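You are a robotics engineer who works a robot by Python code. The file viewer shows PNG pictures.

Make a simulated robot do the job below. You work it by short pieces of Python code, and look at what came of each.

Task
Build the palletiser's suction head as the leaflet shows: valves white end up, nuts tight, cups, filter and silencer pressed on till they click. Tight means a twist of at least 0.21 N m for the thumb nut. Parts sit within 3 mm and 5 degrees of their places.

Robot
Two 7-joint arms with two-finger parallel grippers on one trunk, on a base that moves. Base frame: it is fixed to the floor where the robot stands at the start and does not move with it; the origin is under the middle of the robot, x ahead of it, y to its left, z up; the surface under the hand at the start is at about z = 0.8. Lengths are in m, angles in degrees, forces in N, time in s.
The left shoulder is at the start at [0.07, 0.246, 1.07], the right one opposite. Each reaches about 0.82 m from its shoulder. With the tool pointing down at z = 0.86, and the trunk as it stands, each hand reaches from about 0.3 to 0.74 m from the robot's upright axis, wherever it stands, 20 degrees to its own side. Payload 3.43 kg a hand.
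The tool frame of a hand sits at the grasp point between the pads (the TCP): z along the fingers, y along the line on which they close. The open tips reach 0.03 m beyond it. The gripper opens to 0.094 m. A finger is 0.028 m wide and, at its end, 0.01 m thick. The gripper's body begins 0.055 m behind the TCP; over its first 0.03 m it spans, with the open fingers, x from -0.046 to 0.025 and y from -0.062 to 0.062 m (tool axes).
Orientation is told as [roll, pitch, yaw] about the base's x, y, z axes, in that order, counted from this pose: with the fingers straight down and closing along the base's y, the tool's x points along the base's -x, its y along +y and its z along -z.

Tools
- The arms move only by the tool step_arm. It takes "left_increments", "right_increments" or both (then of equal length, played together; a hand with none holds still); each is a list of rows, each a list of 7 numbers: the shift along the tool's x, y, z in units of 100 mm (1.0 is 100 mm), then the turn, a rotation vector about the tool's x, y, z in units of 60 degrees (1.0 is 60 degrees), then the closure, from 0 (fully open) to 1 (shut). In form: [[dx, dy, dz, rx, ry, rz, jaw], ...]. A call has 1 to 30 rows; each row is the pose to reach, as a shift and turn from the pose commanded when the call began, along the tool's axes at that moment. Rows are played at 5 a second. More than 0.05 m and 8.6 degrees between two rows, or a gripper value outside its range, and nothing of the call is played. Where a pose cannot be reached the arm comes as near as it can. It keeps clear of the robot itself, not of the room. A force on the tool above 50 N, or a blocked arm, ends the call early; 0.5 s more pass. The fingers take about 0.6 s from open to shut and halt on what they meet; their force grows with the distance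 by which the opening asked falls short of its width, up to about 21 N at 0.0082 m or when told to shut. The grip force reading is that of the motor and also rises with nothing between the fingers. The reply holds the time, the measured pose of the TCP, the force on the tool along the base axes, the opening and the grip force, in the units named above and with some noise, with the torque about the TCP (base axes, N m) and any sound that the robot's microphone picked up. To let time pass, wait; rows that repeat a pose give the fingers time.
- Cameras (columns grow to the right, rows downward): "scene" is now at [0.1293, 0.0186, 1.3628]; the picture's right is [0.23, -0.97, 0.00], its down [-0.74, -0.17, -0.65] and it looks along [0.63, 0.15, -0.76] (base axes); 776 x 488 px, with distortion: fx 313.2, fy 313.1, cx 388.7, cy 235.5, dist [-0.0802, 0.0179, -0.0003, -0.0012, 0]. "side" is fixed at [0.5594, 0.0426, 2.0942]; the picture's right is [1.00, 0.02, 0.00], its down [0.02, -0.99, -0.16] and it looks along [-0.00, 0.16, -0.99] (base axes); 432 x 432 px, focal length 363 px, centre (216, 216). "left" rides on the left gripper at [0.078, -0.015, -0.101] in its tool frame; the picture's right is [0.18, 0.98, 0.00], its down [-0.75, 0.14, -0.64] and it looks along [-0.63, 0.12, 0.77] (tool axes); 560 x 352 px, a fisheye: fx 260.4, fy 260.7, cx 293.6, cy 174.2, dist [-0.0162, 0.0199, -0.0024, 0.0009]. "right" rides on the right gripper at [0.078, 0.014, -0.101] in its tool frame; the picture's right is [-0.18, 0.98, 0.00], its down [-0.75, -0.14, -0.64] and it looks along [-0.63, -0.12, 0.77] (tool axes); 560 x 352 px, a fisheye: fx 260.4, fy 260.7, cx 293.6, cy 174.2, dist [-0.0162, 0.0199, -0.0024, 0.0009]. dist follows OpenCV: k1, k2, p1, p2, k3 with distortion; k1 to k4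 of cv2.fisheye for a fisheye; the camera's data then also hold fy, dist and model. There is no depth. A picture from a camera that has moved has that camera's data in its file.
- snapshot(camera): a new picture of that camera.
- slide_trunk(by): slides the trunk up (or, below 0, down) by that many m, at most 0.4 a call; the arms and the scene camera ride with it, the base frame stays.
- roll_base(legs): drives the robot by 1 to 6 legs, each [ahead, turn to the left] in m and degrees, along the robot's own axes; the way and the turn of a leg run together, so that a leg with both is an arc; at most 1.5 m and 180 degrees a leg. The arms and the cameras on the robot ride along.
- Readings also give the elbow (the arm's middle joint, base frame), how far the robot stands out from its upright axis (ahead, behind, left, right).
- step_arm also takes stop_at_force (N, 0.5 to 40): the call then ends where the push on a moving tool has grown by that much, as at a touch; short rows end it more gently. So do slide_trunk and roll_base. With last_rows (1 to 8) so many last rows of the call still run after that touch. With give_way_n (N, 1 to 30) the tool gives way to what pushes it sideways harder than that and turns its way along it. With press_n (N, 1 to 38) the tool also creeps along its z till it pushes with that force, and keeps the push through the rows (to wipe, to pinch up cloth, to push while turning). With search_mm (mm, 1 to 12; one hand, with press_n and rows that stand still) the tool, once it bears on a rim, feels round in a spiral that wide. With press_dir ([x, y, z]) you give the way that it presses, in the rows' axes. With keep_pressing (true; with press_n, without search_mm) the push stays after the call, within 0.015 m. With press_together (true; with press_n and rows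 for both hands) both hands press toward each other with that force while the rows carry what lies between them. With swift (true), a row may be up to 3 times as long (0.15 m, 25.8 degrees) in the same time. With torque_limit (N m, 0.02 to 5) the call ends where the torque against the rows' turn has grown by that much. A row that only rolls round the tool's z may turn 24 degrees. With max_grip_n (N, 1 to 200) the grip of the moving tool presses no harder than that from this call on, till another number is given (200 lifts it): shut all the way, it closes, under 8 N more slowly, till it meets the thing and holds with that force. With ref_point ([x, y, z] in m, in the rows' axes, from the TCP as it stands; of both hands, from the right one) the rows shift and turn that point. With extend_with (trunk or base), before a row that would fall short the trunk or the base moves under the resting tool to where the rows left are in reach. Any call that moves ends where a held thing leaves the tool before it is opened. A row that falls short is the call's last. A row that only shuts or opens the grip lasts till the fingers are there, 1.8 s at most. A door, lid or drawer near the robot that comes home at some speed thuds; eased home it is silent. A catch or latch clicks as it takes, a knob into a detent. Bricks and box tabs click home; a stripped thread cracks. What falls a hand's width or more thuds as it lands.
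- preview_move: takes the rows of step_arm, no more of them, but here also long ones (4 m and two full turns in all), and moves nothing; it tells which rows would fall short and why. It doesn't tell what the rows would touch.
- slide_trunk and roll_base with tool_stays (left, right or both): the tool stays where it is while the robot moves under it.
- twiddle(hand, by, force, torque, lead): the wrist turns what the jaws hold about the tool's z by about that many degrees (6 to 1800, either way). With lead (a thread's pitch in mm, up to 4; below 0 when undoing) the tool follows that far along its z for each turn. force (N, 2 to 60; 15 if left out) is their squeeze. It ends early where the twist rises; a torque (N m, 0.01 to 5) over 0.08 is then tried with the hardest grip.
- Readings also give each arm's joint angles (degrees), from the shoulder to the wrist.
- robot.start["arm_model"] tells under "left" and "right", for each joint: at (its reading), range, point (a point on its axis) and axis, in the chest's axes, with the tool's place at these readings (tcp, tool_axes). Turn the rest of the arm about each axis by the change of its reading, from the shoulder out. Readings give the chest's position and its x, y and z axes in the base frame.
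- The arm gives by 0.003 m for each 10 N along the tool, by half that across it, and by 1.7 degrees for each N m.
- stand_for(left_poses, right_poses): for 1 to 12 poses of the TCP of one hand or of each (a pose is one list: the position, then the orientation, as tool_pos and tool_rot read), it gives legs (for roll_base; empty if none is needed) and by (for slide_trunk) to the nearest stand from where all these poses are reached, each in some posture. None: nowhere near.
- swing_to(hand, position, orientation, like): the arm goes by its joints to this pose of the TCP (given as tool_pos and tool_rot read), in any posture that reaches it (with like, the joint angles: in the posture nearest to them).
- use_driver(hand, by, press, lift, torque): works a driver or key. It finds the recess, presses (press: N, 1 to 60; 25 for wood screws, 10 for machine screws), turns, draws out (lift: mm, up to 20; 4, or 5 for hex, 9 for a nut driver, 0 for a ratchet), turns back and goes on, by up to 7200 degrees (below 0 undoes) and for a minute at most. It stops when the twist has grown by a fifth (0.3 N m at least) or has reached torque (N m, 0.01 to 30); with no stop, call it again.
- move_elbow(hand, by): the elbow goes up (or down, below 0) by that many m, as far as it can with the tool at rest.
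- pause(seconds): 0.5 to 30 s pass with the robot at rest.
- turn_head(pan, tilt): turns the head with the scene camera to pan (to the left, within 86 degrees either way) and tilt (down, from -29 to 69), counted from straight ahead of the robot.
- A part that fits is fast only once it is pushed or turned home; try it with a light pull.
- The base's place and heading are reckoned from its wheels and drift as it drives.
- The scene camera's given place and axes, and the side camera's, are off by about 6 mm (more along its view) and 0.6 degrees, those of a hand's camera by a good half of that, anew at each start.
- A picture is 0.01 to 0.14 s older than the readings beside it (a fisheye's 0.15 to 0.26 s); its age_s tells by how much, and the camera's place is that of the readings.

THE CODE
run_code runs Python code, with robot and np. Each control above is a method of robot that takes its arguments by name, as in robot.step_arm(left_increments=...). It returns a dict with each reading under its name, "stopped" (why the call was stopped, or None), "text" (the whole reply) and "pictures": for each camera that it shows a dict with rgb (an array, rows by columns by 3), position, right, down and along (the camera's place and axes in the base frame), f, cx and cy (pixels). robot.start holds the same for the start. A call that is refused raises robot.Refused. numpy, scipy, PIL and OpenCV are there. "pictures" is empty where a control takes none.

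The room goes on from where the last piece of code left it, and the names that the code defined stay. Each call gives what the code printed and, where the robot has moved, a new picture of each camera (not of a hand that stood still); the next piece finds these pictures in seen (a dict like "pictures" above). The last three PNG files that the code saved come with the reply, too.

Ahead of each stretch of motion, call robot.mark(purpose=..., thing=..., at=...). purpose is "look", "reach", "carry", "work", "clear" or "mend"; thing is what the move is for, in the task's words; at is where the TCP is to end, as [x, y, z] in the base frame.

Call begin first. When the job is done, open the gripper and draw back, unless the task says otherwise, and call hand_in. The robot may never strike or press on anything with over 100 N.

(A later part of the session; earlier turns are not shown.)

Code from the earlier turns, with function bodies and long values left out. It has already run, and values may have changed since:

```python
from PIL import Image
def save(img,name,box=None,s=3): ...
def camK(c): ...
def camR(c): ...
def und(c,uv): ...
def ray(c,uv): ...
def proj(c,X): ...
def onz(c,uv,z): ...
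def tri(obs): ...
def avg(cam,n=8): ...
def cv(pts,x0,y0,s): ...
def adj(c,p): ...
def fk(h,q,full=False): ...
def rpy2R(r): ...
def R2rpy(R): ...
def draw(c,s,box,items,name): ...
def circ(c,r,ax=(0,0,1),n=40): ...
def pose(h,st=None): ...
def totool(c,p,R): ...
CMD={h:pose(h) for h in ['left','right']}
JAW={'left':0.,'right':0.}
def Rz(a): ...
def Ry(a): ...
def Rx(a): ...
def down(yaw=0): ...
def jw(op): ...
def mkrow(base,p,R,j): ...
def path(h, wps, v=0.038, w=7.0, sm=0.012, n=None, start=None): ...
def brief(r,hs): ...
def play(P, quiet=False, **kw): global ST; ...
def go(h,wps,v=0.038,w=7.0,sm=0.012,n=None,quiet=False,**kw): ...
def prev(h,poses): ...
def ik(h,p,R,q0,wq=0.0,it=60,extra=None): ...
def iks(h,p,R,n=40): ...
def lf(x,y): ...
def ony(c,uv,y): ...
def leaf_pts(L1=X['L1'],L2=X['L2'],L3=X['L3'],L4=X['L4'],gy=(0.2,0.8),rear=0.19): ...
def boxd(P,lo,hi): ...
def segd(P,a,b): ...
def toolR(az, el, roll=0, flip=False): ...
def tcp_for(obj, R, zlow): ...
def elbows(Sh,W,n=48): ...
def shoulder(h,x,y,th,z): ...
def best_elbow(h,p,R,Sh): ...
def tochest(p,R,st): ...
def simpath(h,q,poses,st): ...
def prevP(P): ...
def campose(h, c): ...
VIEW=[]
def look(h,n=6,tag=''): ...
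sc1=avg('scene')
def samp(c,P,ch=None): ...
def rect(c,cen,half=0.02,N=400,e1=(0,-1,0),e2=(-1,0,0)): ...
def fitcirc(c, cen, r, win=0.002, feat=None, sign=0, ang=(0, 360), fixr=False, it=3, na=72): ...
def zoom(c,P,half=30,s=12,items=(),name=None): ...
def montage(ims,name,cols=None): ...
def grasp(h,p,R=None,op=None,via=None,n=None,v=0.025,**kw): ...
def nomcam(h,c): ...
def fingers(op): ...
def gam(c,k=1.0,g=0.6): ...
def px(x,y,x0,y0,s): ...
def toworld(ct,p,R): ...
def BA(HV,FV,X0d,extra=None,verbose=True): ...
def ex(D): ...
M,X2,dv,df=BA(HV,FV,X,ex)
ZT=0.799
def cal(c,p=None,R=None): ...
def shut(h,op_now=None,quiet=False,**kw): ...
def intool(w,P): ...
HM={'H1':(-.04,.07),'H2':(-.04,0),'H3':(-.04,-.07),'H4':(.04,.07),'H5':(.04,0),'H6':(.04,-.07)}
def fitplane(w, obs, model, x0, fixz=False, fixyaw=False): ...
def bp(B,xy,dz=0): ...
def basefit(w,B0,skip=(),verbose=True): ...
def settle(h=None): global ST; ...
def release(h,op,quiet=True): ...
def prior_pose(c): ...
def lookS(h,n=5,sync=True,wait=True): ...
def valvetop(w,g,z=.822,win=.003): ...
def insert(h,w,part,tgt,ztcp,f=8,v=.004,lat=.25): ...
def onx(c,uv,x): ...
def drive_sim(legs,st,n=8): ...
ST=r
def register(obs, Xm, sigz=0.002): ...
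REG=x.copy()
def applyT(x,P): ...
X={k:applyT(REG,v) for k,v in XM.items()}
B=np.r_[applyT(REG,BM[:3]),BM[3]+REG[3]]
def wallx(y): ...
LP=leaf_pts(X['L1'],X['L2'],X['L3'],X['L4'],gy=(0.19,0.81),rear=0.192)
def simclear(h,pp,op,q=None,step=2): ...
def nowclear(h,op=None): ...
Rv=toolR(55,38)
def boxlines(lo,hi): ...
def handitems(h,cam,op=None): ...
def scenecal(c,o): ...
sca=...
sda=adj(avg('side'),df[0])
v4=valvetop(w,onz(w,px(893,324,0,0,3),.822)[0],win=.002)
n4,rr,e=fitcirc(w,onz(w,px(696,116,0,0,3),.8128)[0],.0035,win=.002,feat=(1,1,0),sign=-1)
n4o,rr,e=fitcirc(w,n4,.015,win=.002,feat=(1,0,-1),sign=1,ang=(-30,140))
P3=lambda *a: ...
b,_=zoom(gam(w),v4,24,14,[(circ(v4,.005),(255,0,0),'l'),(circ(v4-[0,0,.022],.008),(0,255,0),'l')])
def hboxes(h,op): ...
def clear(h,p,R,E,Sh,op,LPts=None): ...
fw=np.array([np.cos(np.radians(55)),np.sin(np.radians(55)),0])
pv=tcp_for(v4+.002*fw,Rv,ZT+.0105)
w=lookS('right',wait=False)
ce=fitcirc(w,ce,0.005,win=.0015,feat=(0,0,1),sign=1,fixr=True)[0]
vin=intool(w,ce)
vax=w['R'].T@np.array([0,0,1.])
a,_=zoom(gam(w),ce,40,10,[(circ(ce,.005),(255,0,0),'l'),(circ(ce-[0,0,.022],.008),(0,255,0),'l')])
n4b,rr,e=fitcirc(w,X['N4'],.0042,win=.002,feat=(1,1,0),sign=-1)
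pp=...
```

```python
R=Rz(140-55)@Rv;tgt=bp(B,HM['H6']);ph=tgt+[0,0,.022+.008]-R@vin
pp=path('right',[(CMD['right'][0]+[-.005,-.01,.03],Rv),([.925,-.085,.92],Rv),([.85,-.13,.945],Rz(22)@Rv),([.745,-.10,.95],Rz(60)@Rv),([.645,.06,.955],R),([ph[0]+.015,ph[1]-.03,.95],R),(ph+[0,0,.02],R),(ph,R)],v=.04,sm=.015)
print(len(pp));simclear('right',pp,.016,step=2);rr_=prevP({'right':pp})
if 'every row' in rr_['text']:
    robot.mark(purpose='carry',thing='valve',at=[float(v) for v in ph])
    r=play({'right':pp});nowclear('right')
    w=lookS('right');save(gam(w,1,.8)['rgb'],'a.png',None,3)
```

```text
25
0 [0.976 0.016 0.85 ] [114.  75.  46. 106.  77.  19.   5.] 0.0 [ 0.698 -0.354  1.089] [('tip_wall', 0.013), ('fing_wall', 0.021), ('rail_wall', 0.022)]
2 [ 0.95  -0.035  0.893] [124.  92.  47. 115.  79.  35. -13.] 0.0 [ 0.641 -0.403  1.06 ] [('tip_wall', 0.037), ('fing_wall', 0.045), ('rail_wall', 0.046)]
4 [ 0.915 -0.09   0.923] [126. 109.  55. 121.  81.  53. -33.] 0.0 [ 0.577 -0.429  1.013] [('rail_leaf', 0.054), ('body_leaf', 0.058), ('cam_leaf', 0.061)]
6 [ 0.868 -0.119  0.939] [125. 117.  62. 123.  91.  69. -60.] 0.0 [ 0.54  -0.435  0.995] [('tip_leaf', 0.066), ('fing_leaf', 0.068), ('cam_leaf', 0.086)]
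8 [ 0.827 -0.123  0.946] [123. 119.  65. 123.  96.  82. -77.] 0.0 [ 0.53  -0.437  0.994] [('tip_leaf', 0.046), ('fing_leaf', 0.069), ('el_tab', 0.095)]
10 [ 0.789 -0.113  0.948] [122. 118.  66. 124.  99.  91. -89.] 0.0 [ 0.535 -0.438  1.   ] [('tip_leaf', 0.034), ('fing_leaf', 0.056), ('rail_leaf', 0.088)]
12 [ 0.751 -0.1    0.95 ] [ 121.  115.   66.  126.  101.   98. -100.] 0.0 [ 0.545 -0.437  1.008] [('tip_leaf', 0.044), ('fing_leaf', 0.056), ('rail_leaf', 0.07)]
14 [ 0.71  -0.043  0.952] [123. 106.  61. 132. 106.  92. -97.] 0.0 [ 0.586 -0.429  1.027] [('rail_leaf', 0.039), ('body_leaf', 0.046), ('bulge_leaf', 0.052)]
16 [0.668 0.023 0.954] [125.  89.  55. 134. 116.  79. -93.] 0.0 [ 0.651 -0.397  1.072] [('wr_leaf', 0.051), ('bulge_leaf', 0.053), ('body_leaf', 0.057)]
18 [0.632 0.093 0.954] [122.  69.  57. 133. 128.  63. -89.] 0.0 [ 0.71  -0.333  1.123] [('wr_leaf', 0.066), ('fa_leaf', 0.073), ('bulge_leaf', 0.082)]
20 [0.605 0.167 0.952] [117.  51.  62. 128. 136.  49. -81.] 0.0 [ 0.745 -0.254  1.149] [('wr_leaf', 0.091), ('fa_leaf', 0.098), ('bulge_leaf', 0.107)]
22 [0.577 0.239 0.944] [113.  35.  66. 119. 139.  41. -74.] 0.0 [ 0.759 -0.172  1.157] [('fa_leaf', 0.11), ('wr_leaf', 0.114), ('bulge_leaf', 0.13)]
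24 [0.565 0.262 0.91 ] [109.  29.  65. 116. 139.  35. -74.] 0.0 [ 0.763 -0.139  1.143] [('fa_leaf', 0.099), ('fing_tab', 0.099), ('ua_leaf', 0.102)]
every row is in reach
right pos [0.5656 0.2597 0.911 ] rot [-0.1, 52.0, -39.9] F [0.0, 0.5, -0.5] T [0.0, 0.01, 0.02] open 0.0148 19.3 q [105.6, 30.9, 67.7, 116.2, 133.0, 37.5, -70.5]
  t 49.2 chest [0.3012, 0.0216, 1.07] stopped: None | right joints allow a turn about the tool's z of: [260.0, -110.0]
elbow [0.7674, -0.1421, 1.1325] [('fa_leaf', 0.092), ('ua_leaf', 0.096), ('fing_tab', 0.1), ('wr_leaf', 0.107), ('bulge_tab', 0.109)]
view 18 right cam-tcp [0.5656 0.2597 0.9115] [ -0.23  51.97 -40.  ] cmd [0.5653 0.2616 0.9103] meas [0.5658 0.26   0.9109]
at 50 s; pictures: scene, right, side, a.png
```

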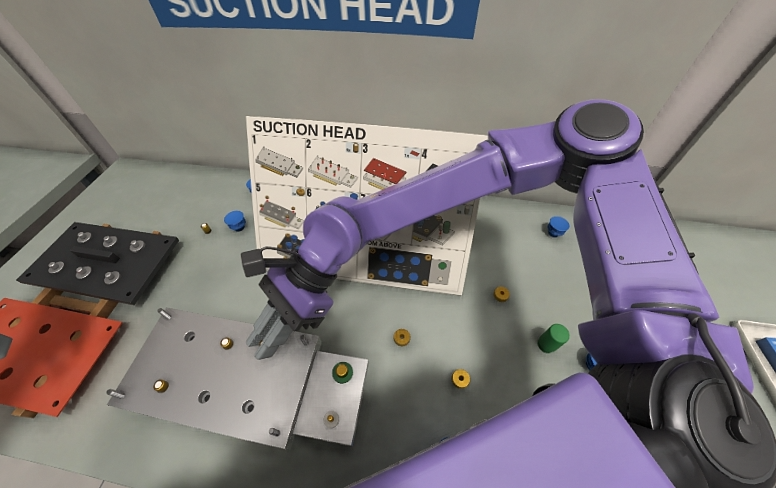

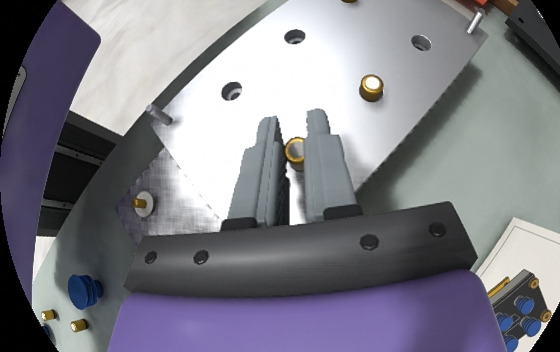

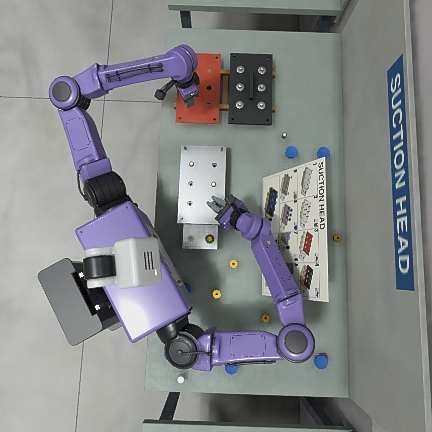

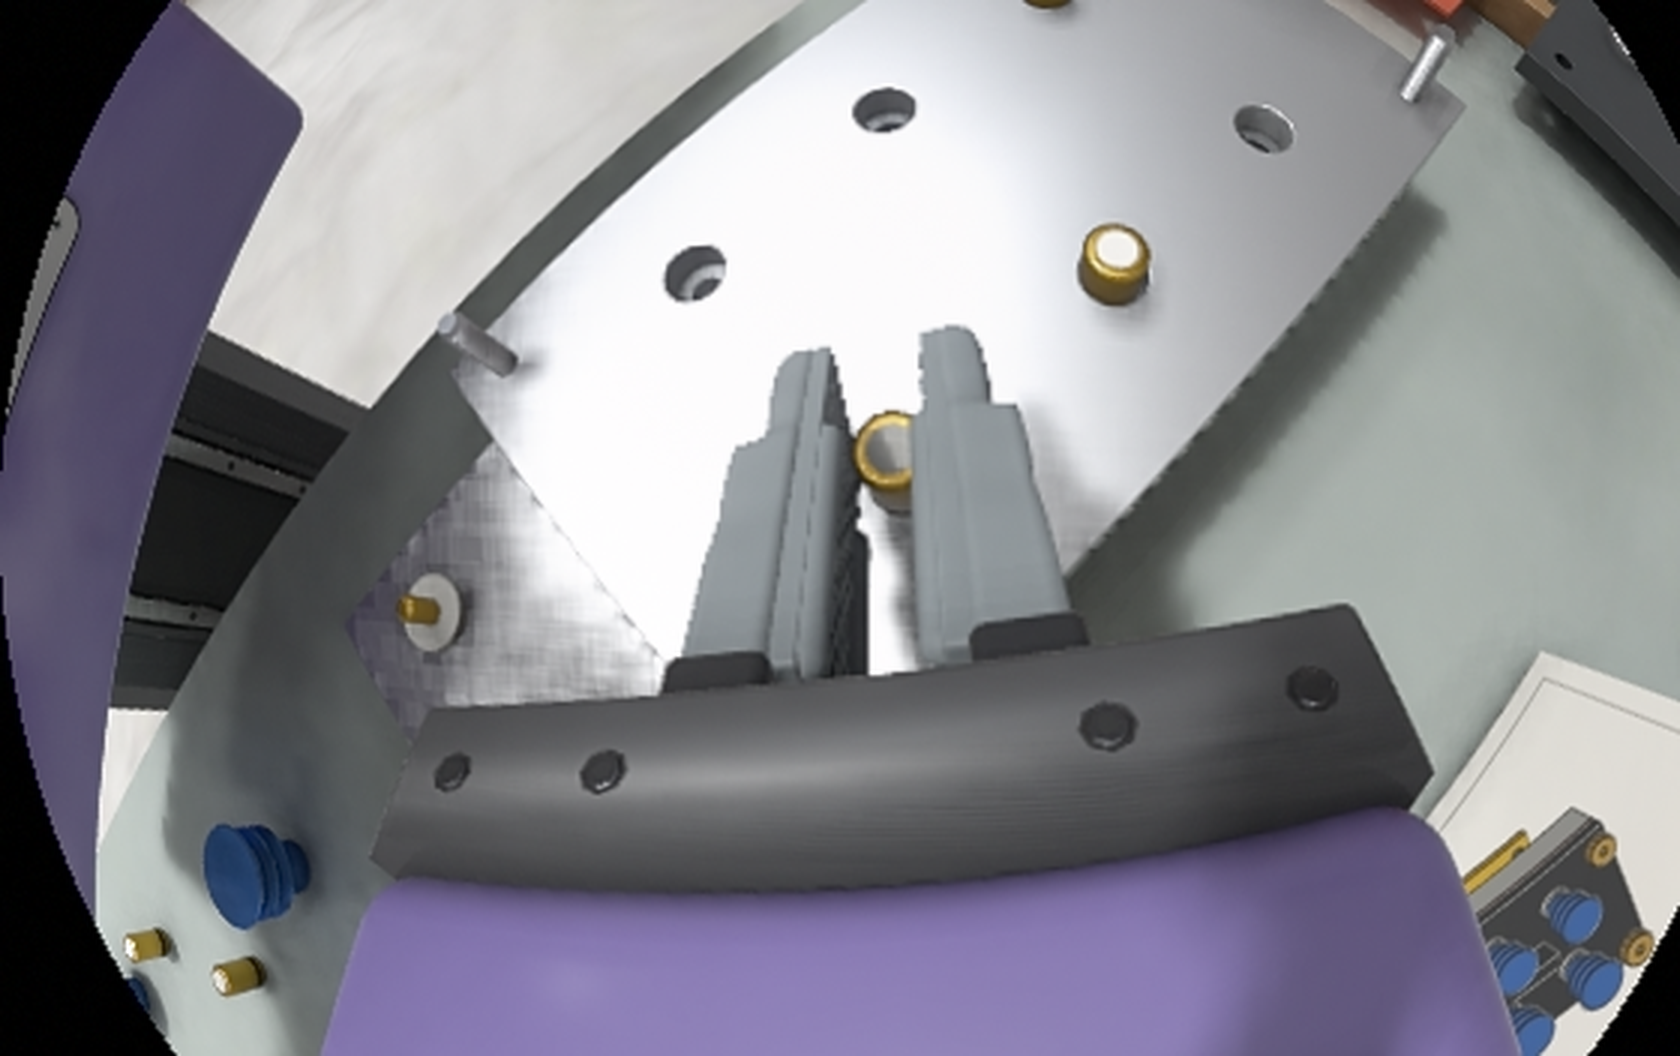

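```python
def basefit(w,B0,use,verbose=True):
    obs={}
    for n in use:
        g=bp(B0,HM[n]);ce,rr,e=fitcirc(w,g,.0087,win=.004);ce,rr,e=fitcirc(w,ce,.0087,win=.0015)
        if abs(rr-.0087)<.0007 and e<.00025: obs[n]=ce
        if verbose: print(' ',n,ce,round(rr,5),round(e,5))
    Bn,rs=fitplane(w,obs,HM,B0)
    if verbose: print('base',Bn,rs)
    return Bn
B18=basefit(w,B,['H2','H3','H4']);tgt=bp(B18,HM['H6'])
ce,rr,e=fitcirc(w,w['tcp']+w['R']@vin,0.005,win=.0015,feat=(0,0,1),sign=1,fixr=True);print('valve',ce,e,intool(w,ce),'hole',tgt)
ce_o,rr,e=fitcirc(w,ce-[0,0,.003],0.008,win=.0015,feat=(0,0,1),sign=-1,ang=(100,230),fixr=True);print('outer',ce_o,e)
for z in (.009,.010,.011): print(valvetop(w,bp(B18,HM['H5'],z),B18[2]+z),bp(B18,HM['H5']))
a,_=zoom(gam(w,1,.9),tgt,30,12,[(circ(tgt,.0087),(255,0,0),'l'),(circ(ce,.005),(0,255,0),'l'),(circ(ce-[0,0,.022],.008),(0,255,0),'l')])
b,_=zoom(gam(w,1,.9),tgt,30,12);
d,_=zoom(gam(w,1,.9),bp(B18,HM['H5']),30,12,[(circ(bp(B18,HM['H5']),.0087),(255,0,0),'l')]);montage([a,b,d],'a.png')
```

```text
H2 [0.4755 0.3431 0.8642] 0.00871 0.00012
  H3 [0.473  0.2733 0.8642] 0.00869 0.00011
  H4 [0.558  0.4103 0.8642] 0.00868 0.00015
base [ 0.5155  0.3417  0.8642 -2.0747] [ 0.09 -0.07 -0.05  0.05 -0.05  0.01]
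valve [0.5536 0.2685 0.8951] 0.00010591919836780756 [-0.0035 -0.001   0.0216] hole [0.5529 0.2703 0.8642]
outer [0.5547 0.2687 0.8921] 0.00010338424412684763
valve [0.5541 0.3421 0.8732] 0.00507 7e-05
[0.5541 0.3421 0.8732] [0.5554 0.3403 0.8642]
valve [0.5544 0.3415 0.8742] 0.00504 8e-05
[0.5544 0.3415 0.8742] [0.5554 0.3403 0.8642]
valve [0.5547 0.341  0.8752] 0.00501 7e-05
[0.5547 0.341  0.8752] [0.5554 0.3403 0.8642]
at 50 s; pictures: none, as the robot has not moved
```

View /workdir/runs/start0/a.png

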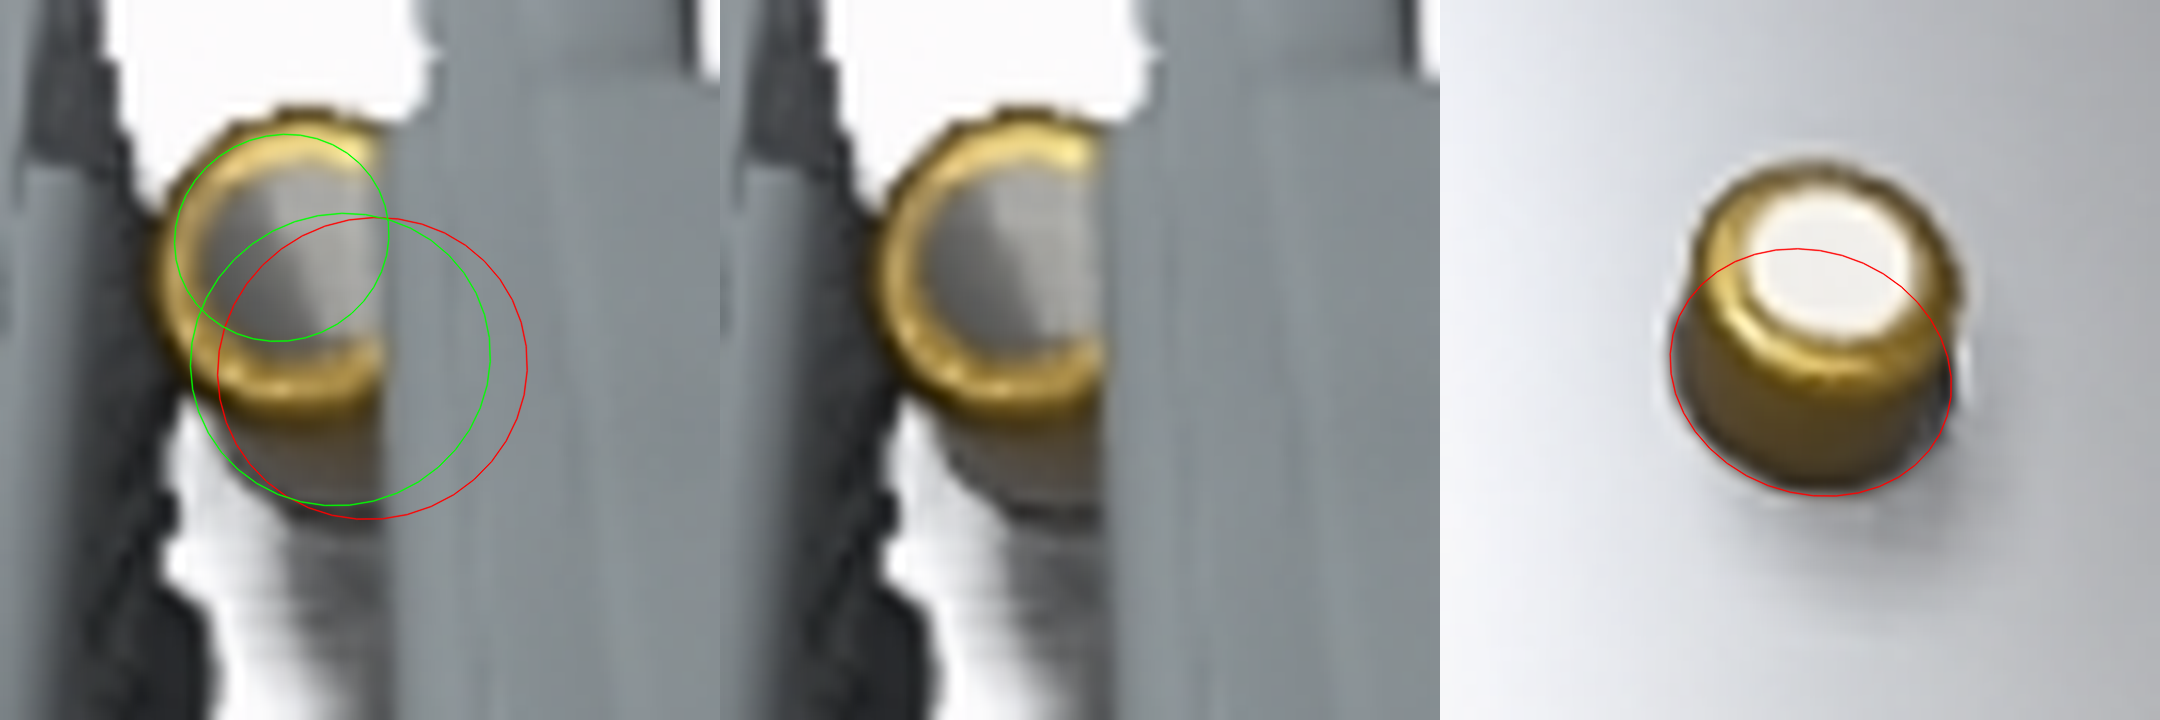

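```python
ce,rr,e=fitcirc(w,w['tcp']+w['R']@vin,0.005,win=.0012,feat=(-1,0,1),sign=1,ang=(80,350),fixr=True);print('valve',ce,e,intool(w,ce),'hole',tgt)
part=(ce+w['tcp']+w['R']@vin)/2
zt=CMD['right'][0][2]-(part[2]-.022-tgt[2])-.0075
r=insert('right',w,part,tgt,zt,lat=.25)
```

```text
valve [0.5553 0.2684 0.8951] 7.631688868326843e-05 [-0.0044 -0.0001  0.0205] hole [0.5529 0.2703 0.8642]
shift [-0.0022  0.0019] -0.016456721872598834
right pos [0.5635 0.2622 0.895 ] rot [-0.1, 52.0, -39.9] F [-0.1, -0.1, -0.2] T [-0.01, -0.01, 0.01] open 0.0148 19.8 q [103.7, 29.9, 66.8, 115.8, 132.1, 35.6, -70.4]
  t 51.3 chest [0.3012, 0.0218, 1.07] stopped: None | right joints allow a turn about the tool's z of: [260.0, -110.0]
at 51 s; pictures: scene, right, side
```

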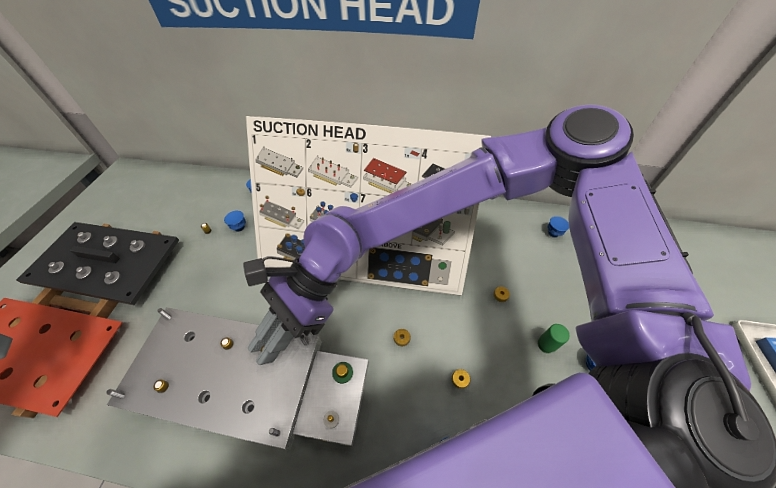

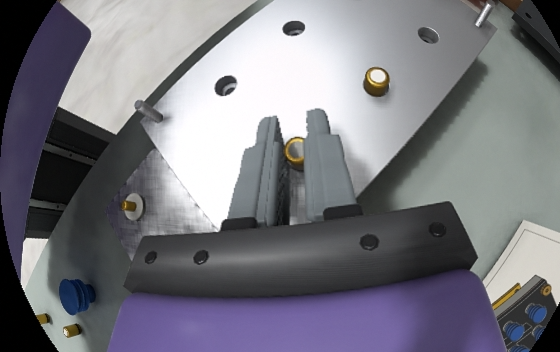

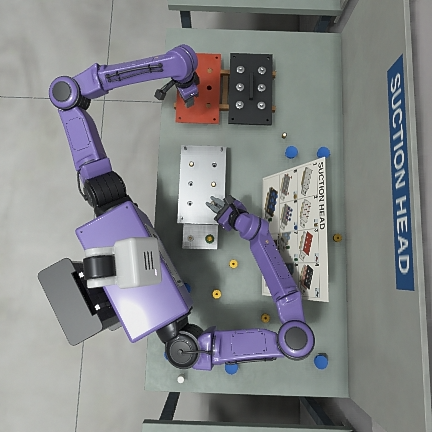

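```python
def stand(): return (ST['chest position'][0],ST['chest position'][1],float(np.degrees(np.arctan2(ST['chest axes'][0][1],ST['chest axes'][0][0]))),ST['chest position'][2])
st=stand();print(st);Sh=shoulder('right',*st)
res=[]
for az in range(54,84,3):
    for el in range(24,56,4):
        R=toolR(az,el);fw=np.array([np.cos(np.radians(az)),np.sin(np.radians(az)),0])
        p=tcp_for(X['N4']+.001*fw,R,ZT+.004);c=clear('right',p,R,None,None,.035);tw=c.pop('tip_wall');c.pop('fing_tab');k=min(c,key=c.get)
        W=p-.19*R[:,2];fa={int(t):round(segd(LP,W,E).min()-.043,3) for t,E in elbows(Sh,W,24) if t in (60,75,90,105,120)}
        res.append((round(float(c[k]),4),az,el,k,round(float(tw),4),[float(v) for v in fa.values()]))
res.sort(key=lambda a:-min(a[0],a[4]+.008))
for a in res[:16]: print(a)
```

```text
(0.3012, 0.0218, 29.059056245037304, 1.07)
(0.0061, 63, 28, 'wr_leaf', 0.0003, [0.009, 0.013, 0.013, 0.013, 0.013])
(0.0061, 66, 24, 'fing_wall', 0.001, [0.022, 0.024, 0.024, 0.024, 0.024])
(0.0051, 66, 28, 'fing_wall', 0.0004, [0.015, 0.022, 0.022, 0.022, 0.022])
(0.0049, 63, 32, 'wr_leaf', -0.0004, [0.003, 0.011, 0.012, 0.012, 0.012])
(0.0047, 69, 24, 'fing_wall', 0.0011, [0.028, 0.032, 0.032, 0.032, 0.032])
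(0.0043, 63, 24, 'wr_leaf', 0.001, [0.016, 0.016, 0.016, 0.016, 0.016])
(0.0041, 63, 36, 'fing_wall', -0.001, [-0.004, 0.005, 0.011, 0.012, 0.012])
(0.0041, 66, 32, 'fing_wall', -0.0002, [0.008, 0.017, 0.021, 0.021, 0.021])
(0.0039, 69, 28, 'fing_wall', 0.0005, [0.021, 0.03, 0.03, 0.03, 0.03])
(0.0031, 66, 36, 'fing_wall', -0.0008, [0.001, 0.01, 0.016, 0.019, 0.019])
(0.003, 63, 40, 'fing_wall', -0.0016, [-0.011, -0.001, 0.005, 0.008, 0.008])
(0.003, 69, 32, 'fing_wall', 0.0, [0.014, 0.023, 0.028, 0.029, 0.029])
(0.003, 72, 24, 'rail_wall', 0.0012, [0.034, 0.04, 0.04, 0.04, 0.04])
(0.0026, 60, 44, 'fing_wall', -0.0024, [-0.023, -0.012, -0.005, -0.001, -0.001])
(0.002, 66, 40, 'fing_wall', -0.0013, [-0.006, 0.004, 0.01, 0.013, 0.013])
(0.0018, 63, 44, 'fing_wall', -0.0022, [-0.018, -0.008, -0.001, 0.003, 0.003])
at 51 s; pictures: none, as the robot has not moved
```

```python
IMG=[0]
def nm():
    IMG[0]+=1;return 'p%03d.png'%IMG[0]
def tocur(c):
    c=dict(c);c['position']=applyT(REG,c['position'])
    for k in ['right','down','along']: c[k]=Rz(REG[3])@np.asarray(c[k])
    return c
sc1a=tocur(adj(sc1,df[1]))
ims=[]
for c,uv in [(sc1a,(256,4)),(sc1a,(481,14)),(sca,(160,26)),(sca,(473,38)),(sda,(387,71)),(sda,(396,288))]:
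    x0,y0=int(uv[0]-10),int(uv[1]-10);im=Image.fromarray(c['rgb'].astype(np.uint8)).crop((x0,y0,x0+20,y0+20)).resize((300,300),Image.LANCZOS);ims.append(np.array(im));print(x0,y0)
montage(ims,nm(),6)
w17=cal(VIEW[17]);save(gam(w17,1.3,.9)['rgb'],nm(),(170,0,400,160),7)
```

```text
246 -6
471 4
150 16
463 28
377 61
386 278
at 51 s; pictures: p001.png, p002.png
```

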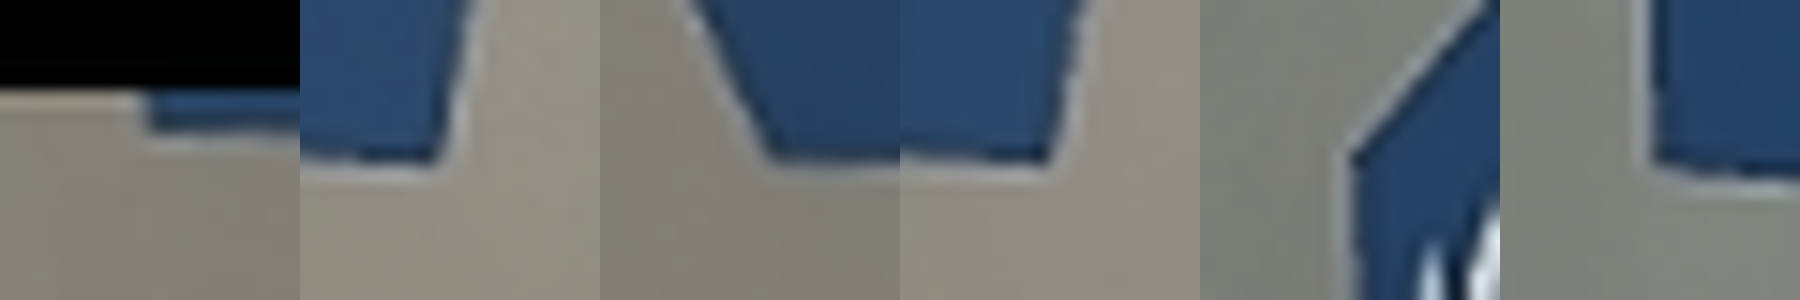

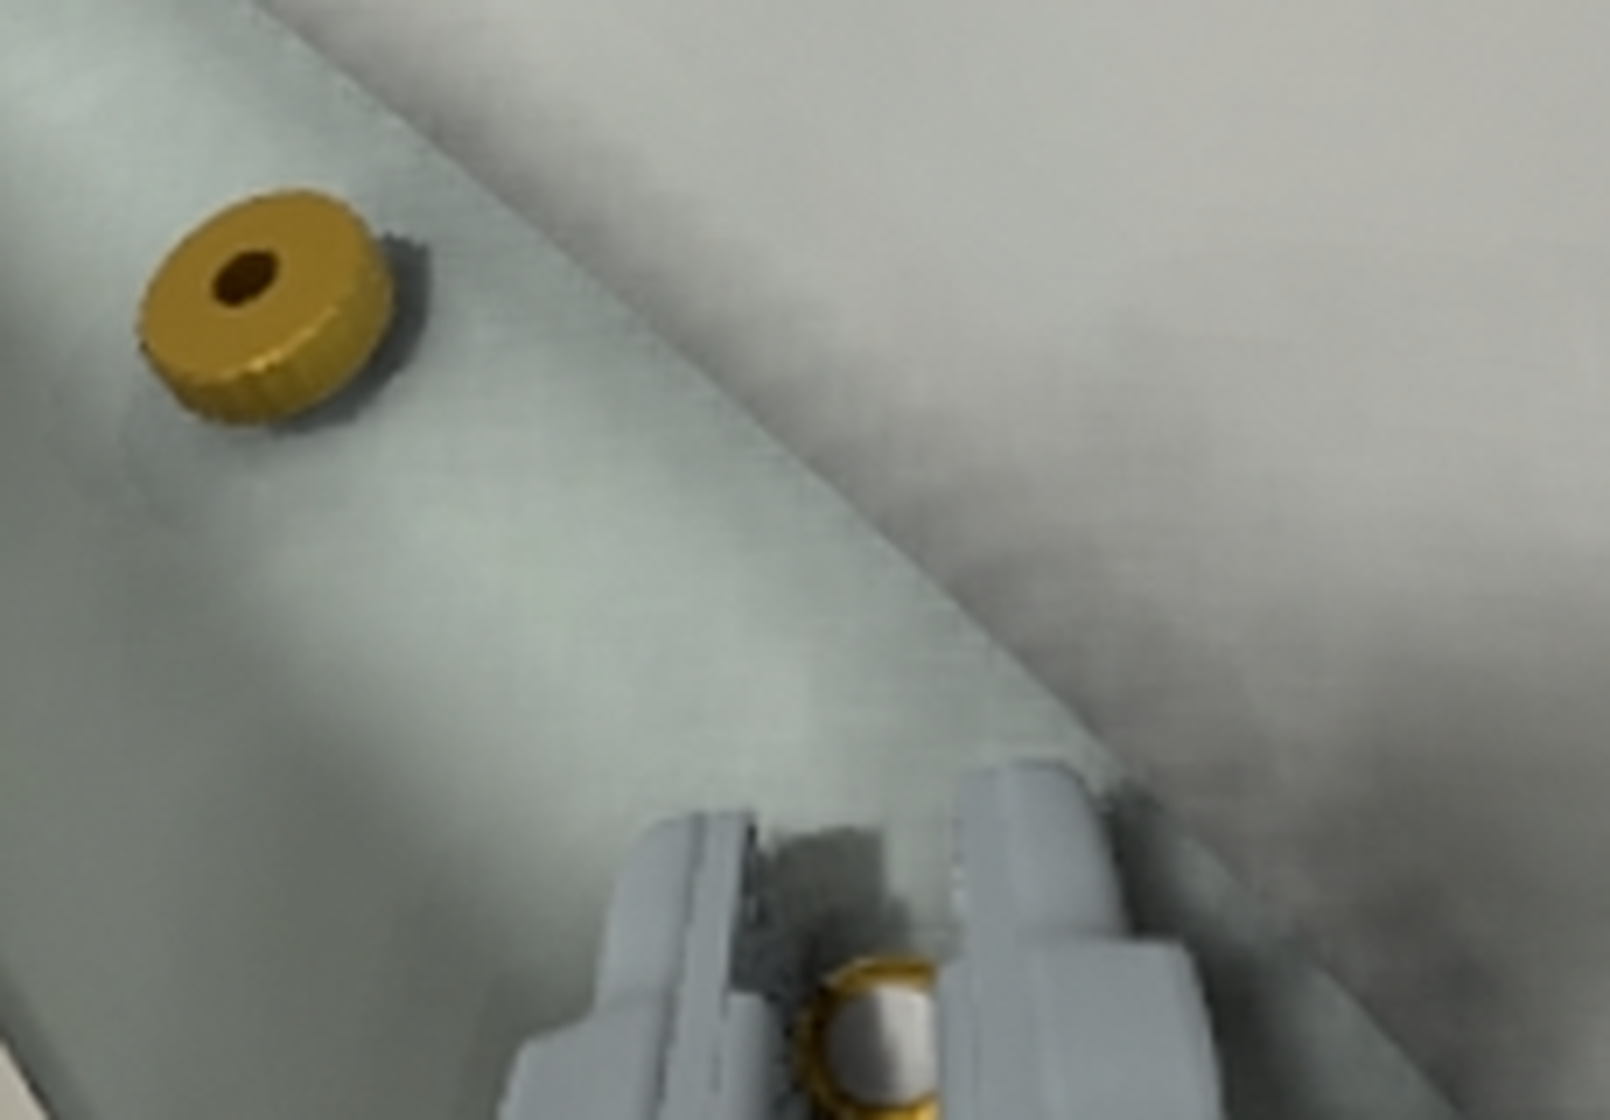

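```python
A=tri([(sc1a,px(149,132,246,-6,15)),(sca,px(772-600,166,150,16,15)),(sda,px(1350-1200,155,377,61,15))])
Bq=tri([(sc1a,px(441-300,166,471,4,15)),(sca,px(1053-900,166,463,28,15)),(sda,px(1652-1500,166,386,278,15))])
print(A,Bq,wallx(A[0][1]),wallx(Bq[0][1]))
print('edge',onz(w17,[px(x_,y_,170,0,7) for x_,y_ in [(258,0),(500,197),(830,483),(1080,725),(1450,1110)]],ZT))
```

```text
(array([1.0477, 0.5937, 1.1515]), array([ 0.3, -0.5, -0.4,  0.5,  0.3,  0.2])) (array([ 1.0244, -0.0072,  1.1533]), array([ 0.3, -0.3, -0.2,  0.3,  0. , -0.1])) 1.0430735093432377 1.021441466241743
edge [[1.031  0.2277 0.799 ]
 [1.028  0.1572 0.799 ]
 [1.0257 0.091  0.799 ]
 [1.0238 0.0513 0.799 ]
 [1.0217 0.0001 0.799 ]]
at 51 s; pictures: none, as the robot has not moved
```

```python
def wallx(y): return 1.0232+0.038*y
AZ=68;Rn=toolR(AZ,28);fw=np.array([np.cos(np.radians(AZ)),np.sin(np.radians(AZ)),0])
pn=tcp_for(X['N4']+.002*fw,Rn,ZT+.005)-.001*Rn[:,1];print(pn,Rn[:,1])
R140=CMD['right'][1];p=CMD['right'][0]
JAW_=JAW['right'];JAW['right']=jw(.03)
pp1=path('right',[(p+[.005,-.005,.04],R140),([.645,.06,.955],toolR(135,36),jw(.036)),([.745,-.10,.95],toolR(115,33)),([.85,-.135,.93],toolR(82,30)),([.945,-.05,.885],Rn),([.966,.035,.862],Rn)],v=.04,sm=.015)
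JAW['right']=JAW_
print(len(pp1));q=simclear('right',pp1,.036,step=3);prevP({'right':pp1})
pp2=path('right',[(pn+[-.004,-.006,.018],Rn),(pn,Rn)],v=.02,sm=0,start=pp1[-1][:2])
print();simclear('right',pp2,.036,q=q,step=2)
print();simclear('right',pp2,.036,q=ik('right',*tochest(*pp1[-1][:2],stand()),[70,75,95,100,80,35,-20])[0],step=2)
Rl=down(15)
pl=path('left',[([.62,.58,.96],down(22)),([X['V3'][0],X['V3'][1],.90],Rl),([X['V3'][0],X['V3'][1],.868],Rl)],v=.036)
simclear('left',pl,.032,step=3);prevP({'left':pl+[(np.r_[X['V3'][:2],.838],Rl,JAW['left'])]})
```

```text
[0.988  0.1403 0.8287] [ 0.9272 -0.3746  0.    ]
23
0 [0.565 0.26  0.908] [105.  31.  68. 116. 133.  37. -70.] 0.0 [ 0.767 -0.144  1.128] [('fa_leaf', 0.091), ('ua_leaf', 0.096), ('fing_tab', 0.097)]
3 [0.601 0.174 0.943] [112.  52.  66. 128. 131.  47. -76.] 0.0 [ 0.751 -0.252  1.133] [('wr_leaf', 0.091), ('fa_leaf', 0.097), ('bulge_leaf', 0.107)]
6 [0.644 0.064 0.954] [119.  81.  59. 135. 123.  67. -88.] 0.0 [ 0.68  -0.372  1.092] [('wr_leaf', 0.057), ('fa_leaf', 0.064), ('bulge_leaf', 0.072)]
9 [ 0.706 -0.038  0.952] [121. 107.  61. 132. 110.  89. -98.] 0.0 [ 0.58  -0.43   1.027] [('rail_leaf', 0.038), ('body_leaf', 0.044), ('bulge_leaf', 0.049)]
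12 [ 0.771 -0.109  0.945] [ 120.  118.   64.  123.  106.   93. -100.] 0.0 [ 0.534 -0.438  1.004] [('tip_leaf', 0.029), ('fing_leaf', 0.049), ('rail_leaf', 0.083)]
15 [ 0.837 -0.13   0.932] [122. 120.  61. 119. 106.  77. -86.] 0.0 [ 0.524 -0.437  0.992] [('tip_leaf', 0.053), ('fing_leaf', 0.077), ('el_tab', 0.093)]
18 [ 0.918 -0.074  0.898] [131. 106.  43. 112. 112.  47. -68.] 0.0 [ 0.59  -0.424  1.013] [('tip_wall', 0.066), ('rail_wall', 0.067), ('fing_wall', 0.068)]
21 [0.963 0.023 0.865] [121.  75.  36. 103. 162.  16. -85.] 0.0 [ 0.694 -0.358  1.095] [('tip_wall', 0.023), ('fing_wall', 0.027), ('rail_wall', 0.029)]
22 [0.966 0.035 0.862] [116.  73.  40. 102. 164.  15. -85.] 0.0 [ 0.702 -0.348  1.094] [('tip_wall', 0.02), ('fing_wall', 0.024), ('rail_wall', 0.027)]
every row is in reach

0 [0.967 0.041 0.861] [114.  72.  42. 102. 164.  14. -85.] 0.0 [ 0.706 -0.344  1.093] [('tip_wall', 0.02), ('fing_wall', 0.023), ('rail_wall', 0.026)]
2 [0.973 0.076 0.856] [106.  67.  50.  98. 164.  11. -81.] 0.0 [ 0.724 -0.319  1.089] [('rail_leaf', 0.011), ('tip_wall', 0.015), ('body_leaf', 0.016)]
4 [0.98  0.112 0.85 ] [101.  60.  55.  94. 164.   8. -78.] 0.0 [ 0.742 -0.29   1.084] [('body_leaf', 0.006), ('tip_wall', 0.009), ('fing_wall', 0.013)]
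6 [0.987 0.138 0.834] [ 95.  56.  60.  89. 164.   7. -77.] 0.0 [ 0.753 -0.266  1.07 ] [('tip_wall', 0.004), ('fing_wall', 0.007), ('rail_wall', 0.01)]
7 [0.988 0.14  0.829] [ 93.  55.  61.  88. 164.   7. -78.] 0.0 [ 0.754 -0.264  1.065] [('tip_wall', 0.002), ('fing_wall', 0.006), ('rail_wall', 0.009)]

0 [0.967 0.041 0.861] [ 63.  77. 102. 102. 115.  23. -50.] 0.0 [ 0.69  -0.36   1.033] [('tip_wall', 0.02), ('fing_wall', 0.023), ('rail_wall', 0.026)]
2 [0.973 0.076 0.856] [ 66.  71.  99.  98. 107.  21. -42.] 0.0 [ 0.709 -0.336  1.024] [('rail_leaf', 0.011), ('tip_wall', 0.015), ('body_leaf', 0.016)]
4 [0.98  0.112 0.85 ] [ 69.  64.  96.  94. 101.  20. -34.] 0.0 [ 0.726 -0.308  1.018] [('body_leaf', 0.006), ('tip_wall', 0.009), ('fing_wall', 0.013)]
6 [0.987 0.138 0.834] [ 68.  59.  95.  89. 100.  19. -33.] 0.0 [ 0.738 -0.284  1.008] [('tip_wall', 0.004), ('fing_wall', 0.007), ('rail_wall', 0.01)]
7 [0.988 0.14  0.829] [ 68.  58.  95.  88. 101.  18. -34.] 0.0 [ 0.738 -0.281  1.005] [('tip_wall', 0.002), ('fing_wall', 0.006), ('rail_wall', 0.009)]
0 [0.479 0.603 0.988] [ 154.   79.   38.  107.  -36. -121.   64.] 0.0 [0.153 0.542 1.126] [('fing_tab', 0.189), ('el_tab', 0.227), ('rail_tab', 0.244)]
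3 [0.578 0.587 0.968] [ 137.   58.   43.   94.  -36. -101.   52.] 0.0 [0.246 0.54  1.182] [('fing_tab', 0.169), ('rail_tab', 0.224), ('bulge_tab', 0.224)]
6 [0.677 0.568 0.943] [122.  39.  49.  76. -33. -95.  44.] 0.0 [0.348 0.519 1.181] [('fing_tab', 0.144), ('tip_leaf', 0.193), ('fing_leaf', 0.196)]
9 [0.774 0.547 0.913] [107.  18.  54.  45. -27. -98.  36.] 0.0 [0.451 0.464 1.136] [('fing_tab', 0.114), ('rail_leaf', 0.133), ('body_leaf', 0.136)]
12 [0.817 0.538 0.868] [ 98.   3.  38.  21.  -8. -97.  26.] 0.008 [0.498 0.41  1.085] [('fing_tab', 0.069), ('rail_leaf', 0.11), ('body_leaf', 0.11)]
left hand would fall short: row 12, 13, 14 (row 12: the arm is stretched; short by 0.014 m and 0.0 degrees; no clear posture reaches the last pose from here; it does with the base 0.1 m ahead and 0.0 to the left; it does with the tool turned by [26.0, -15.0, 0.0] degrees about the base axes; with extend_with the robot looks for a place from which the rows are in reach)
at 51 s; pictures: scene, side
```

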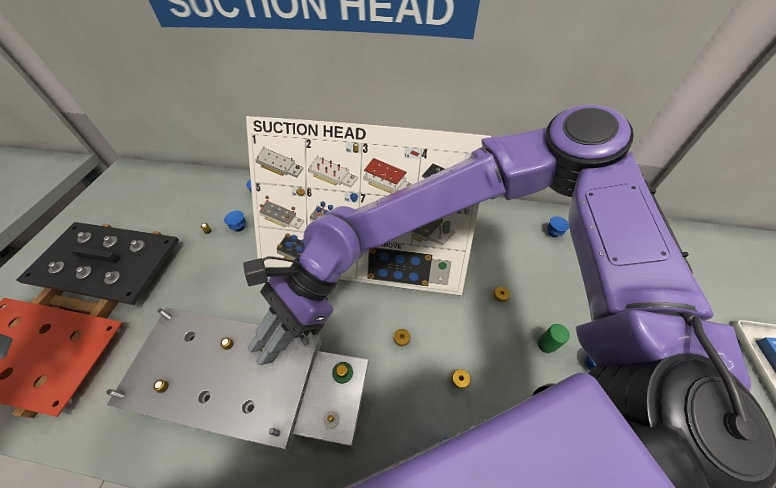

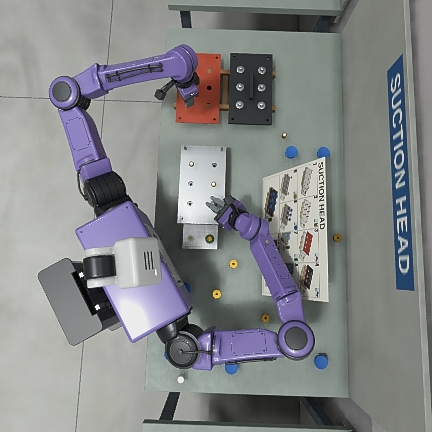

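```python
Rl=toolR(24,76,flip=True);print(R2rpy(Rl))
pl3=np.r_[X['V3'][:2],ZT+.0098]-Rl@np.array([.005,0,.03])
pl=path('left',[([.62,.57,.96],toolR(26,84,flip=True)),(pl3+[-.01,0,.065],Rl),(pl3+[0,0,.03],Rl)],v=.036,n=23)
simclear('left',pl,.032,step=6);r1=prevP({'left':pl+[(pl3,Rl,JAW['left'])]})
robot.mark(purpose='clear',thing='valve',at=[.57,.255,.935])
release('right',.03)
p=CMD['right'][0]
pp1=path('right',[(p+[.005,-.005,.04],R140),([.645,.06,.955],toolR(135,36),jw(.036)),([.745,-.10,.95],toolR(115,33)),([.85,-.135,.93],toolR(82,30)),([.935,-.075,.89],Rn),([.957,-.02,.872],Rn)],v=.04,sm=.015,n=23)
r2=prevP({'right':pp1,'left':pl})
if 'every row' in r1['text'] and 'every row' in r2['text']:
    robot.mark(purpose='reach',thing='valve (left hand) and thumb nut behind the leaflet (right hand)',at=[float(v) for v in pl3])
    r=play({'right':pp1,'left':pl});nowclear('right')
    wl=lookS('left');wr=lookS('right',wait=False)
    ce=fitcirc(wl,onz(wl,proj(wl,X['V3'])[0],.822)[0],.005,win=.004,feat=(-1,0,1),sign=1);print(ce,X['V3'])
    a,_=zoom(gam(wl),ce[0],40,10,[(circ(ce[0],.005),(255,0,0),'l')]);montage([a],nm())
```

```text
[  0. -14.  24.]
0 [0.474 0.604 0.989] [ 155.   81.   38.  107.  -36. -123.   65.] 0.0 [0.148 0.542 1.119] [('fing_tab', 0.19), ('el_tab', 0.22), ('rail_tab', 0.245)]
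6 [0.577 0.58  0.968] [139.  61.  43.  99. -41. -98.  56.] 0.0 [0.23  0.542 1.176] [('fing_tab', 0.168), ('rail_tab', 0.222), ('bulge_tab', 0.224)]
12 [0.681 0.559 0.942] [125.  44.  49.  85. -44. -84.  52.] 0.0 [0.324 0.527 1.183] [('fing_tab', 0.14), ('tip_leaf', 0.185), ('fing_leaf', 0.188)]
18 [0.784 0.541 0.911] [112.  26.  54.  64. -44. -77.  46.] 0.0 [0.416 0.49  1.154] [('fing_tab', 0.108), ('rail_leaf', 0.119), ('body_leaf', 0.123)]
22 [0.815 0.537 0.869] [104.  20.  55.  53. -45. -74.  43.] 0.0 [0.448 0.471 1.123] [('fing_tab', 0.066), ('body_leaf', 0.101), ('rail_leaf', 0.102)]
every row is in reach
every row is in reach
right pos [ 0.9585 -0.0218  0.8696] rot [-0.2, 62.0, -112.2] F [-0.1, 0.0, 0.0] T [-0.01, -0.01, 0.02] open 0.0359 0.1 q [133.7, 85.1, 26.1, 105.1, 145.8, 23.3, -78.1]
left pos [0.8142 0.5364 0.87  ] rot [0.2, -14.2, 24.0] F [-0.5, -0.4, -0.8] T [0.02, 0.0, -0.03] open 0.0318 0.0 q [103.8, 20.6, 56.8, 54.0, -47.4, -74.1, 43.9]
  t 57.1 chest [0.3013, 0.0213, 1.0694] stopped: None | left joints allow a turn about the tool's z of: [220.0, -160.0] / right joints allow a turn about the tool's z of: [260.0, -100.0]
elbow [0.6622, -0.3872, 1.0761] [('tip_wall', 0.026), ('fing_wall', 0.03), ('rail_wall', 0.032), ('body_wall', 0.037), ('cam_wall', 0.043)]
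view 19 left cam-tcp [0.8152 0.5365 0.8715] [  0.16 -14.22  24.06] cmd [0.8152 0.5371 0.8691] meas [0.8141 0.5366 0.87  ]
view 20 right cam-tcp [ 0.9569 -0.0216  0.8699] [  -0.37   61.92 -112.38] cmd [ 0.957 -0.02   0.872] meas [ 0.957  -0.0194  0.8701]
(array([0.8214, 0.5396, 0.822 ]), np.float64(0.005334076036156199), 4.184457714599755e-05) [0.8174 0.5381 0.8209]
at 58 s; pictures: scene, right, left, side, p003.png
```

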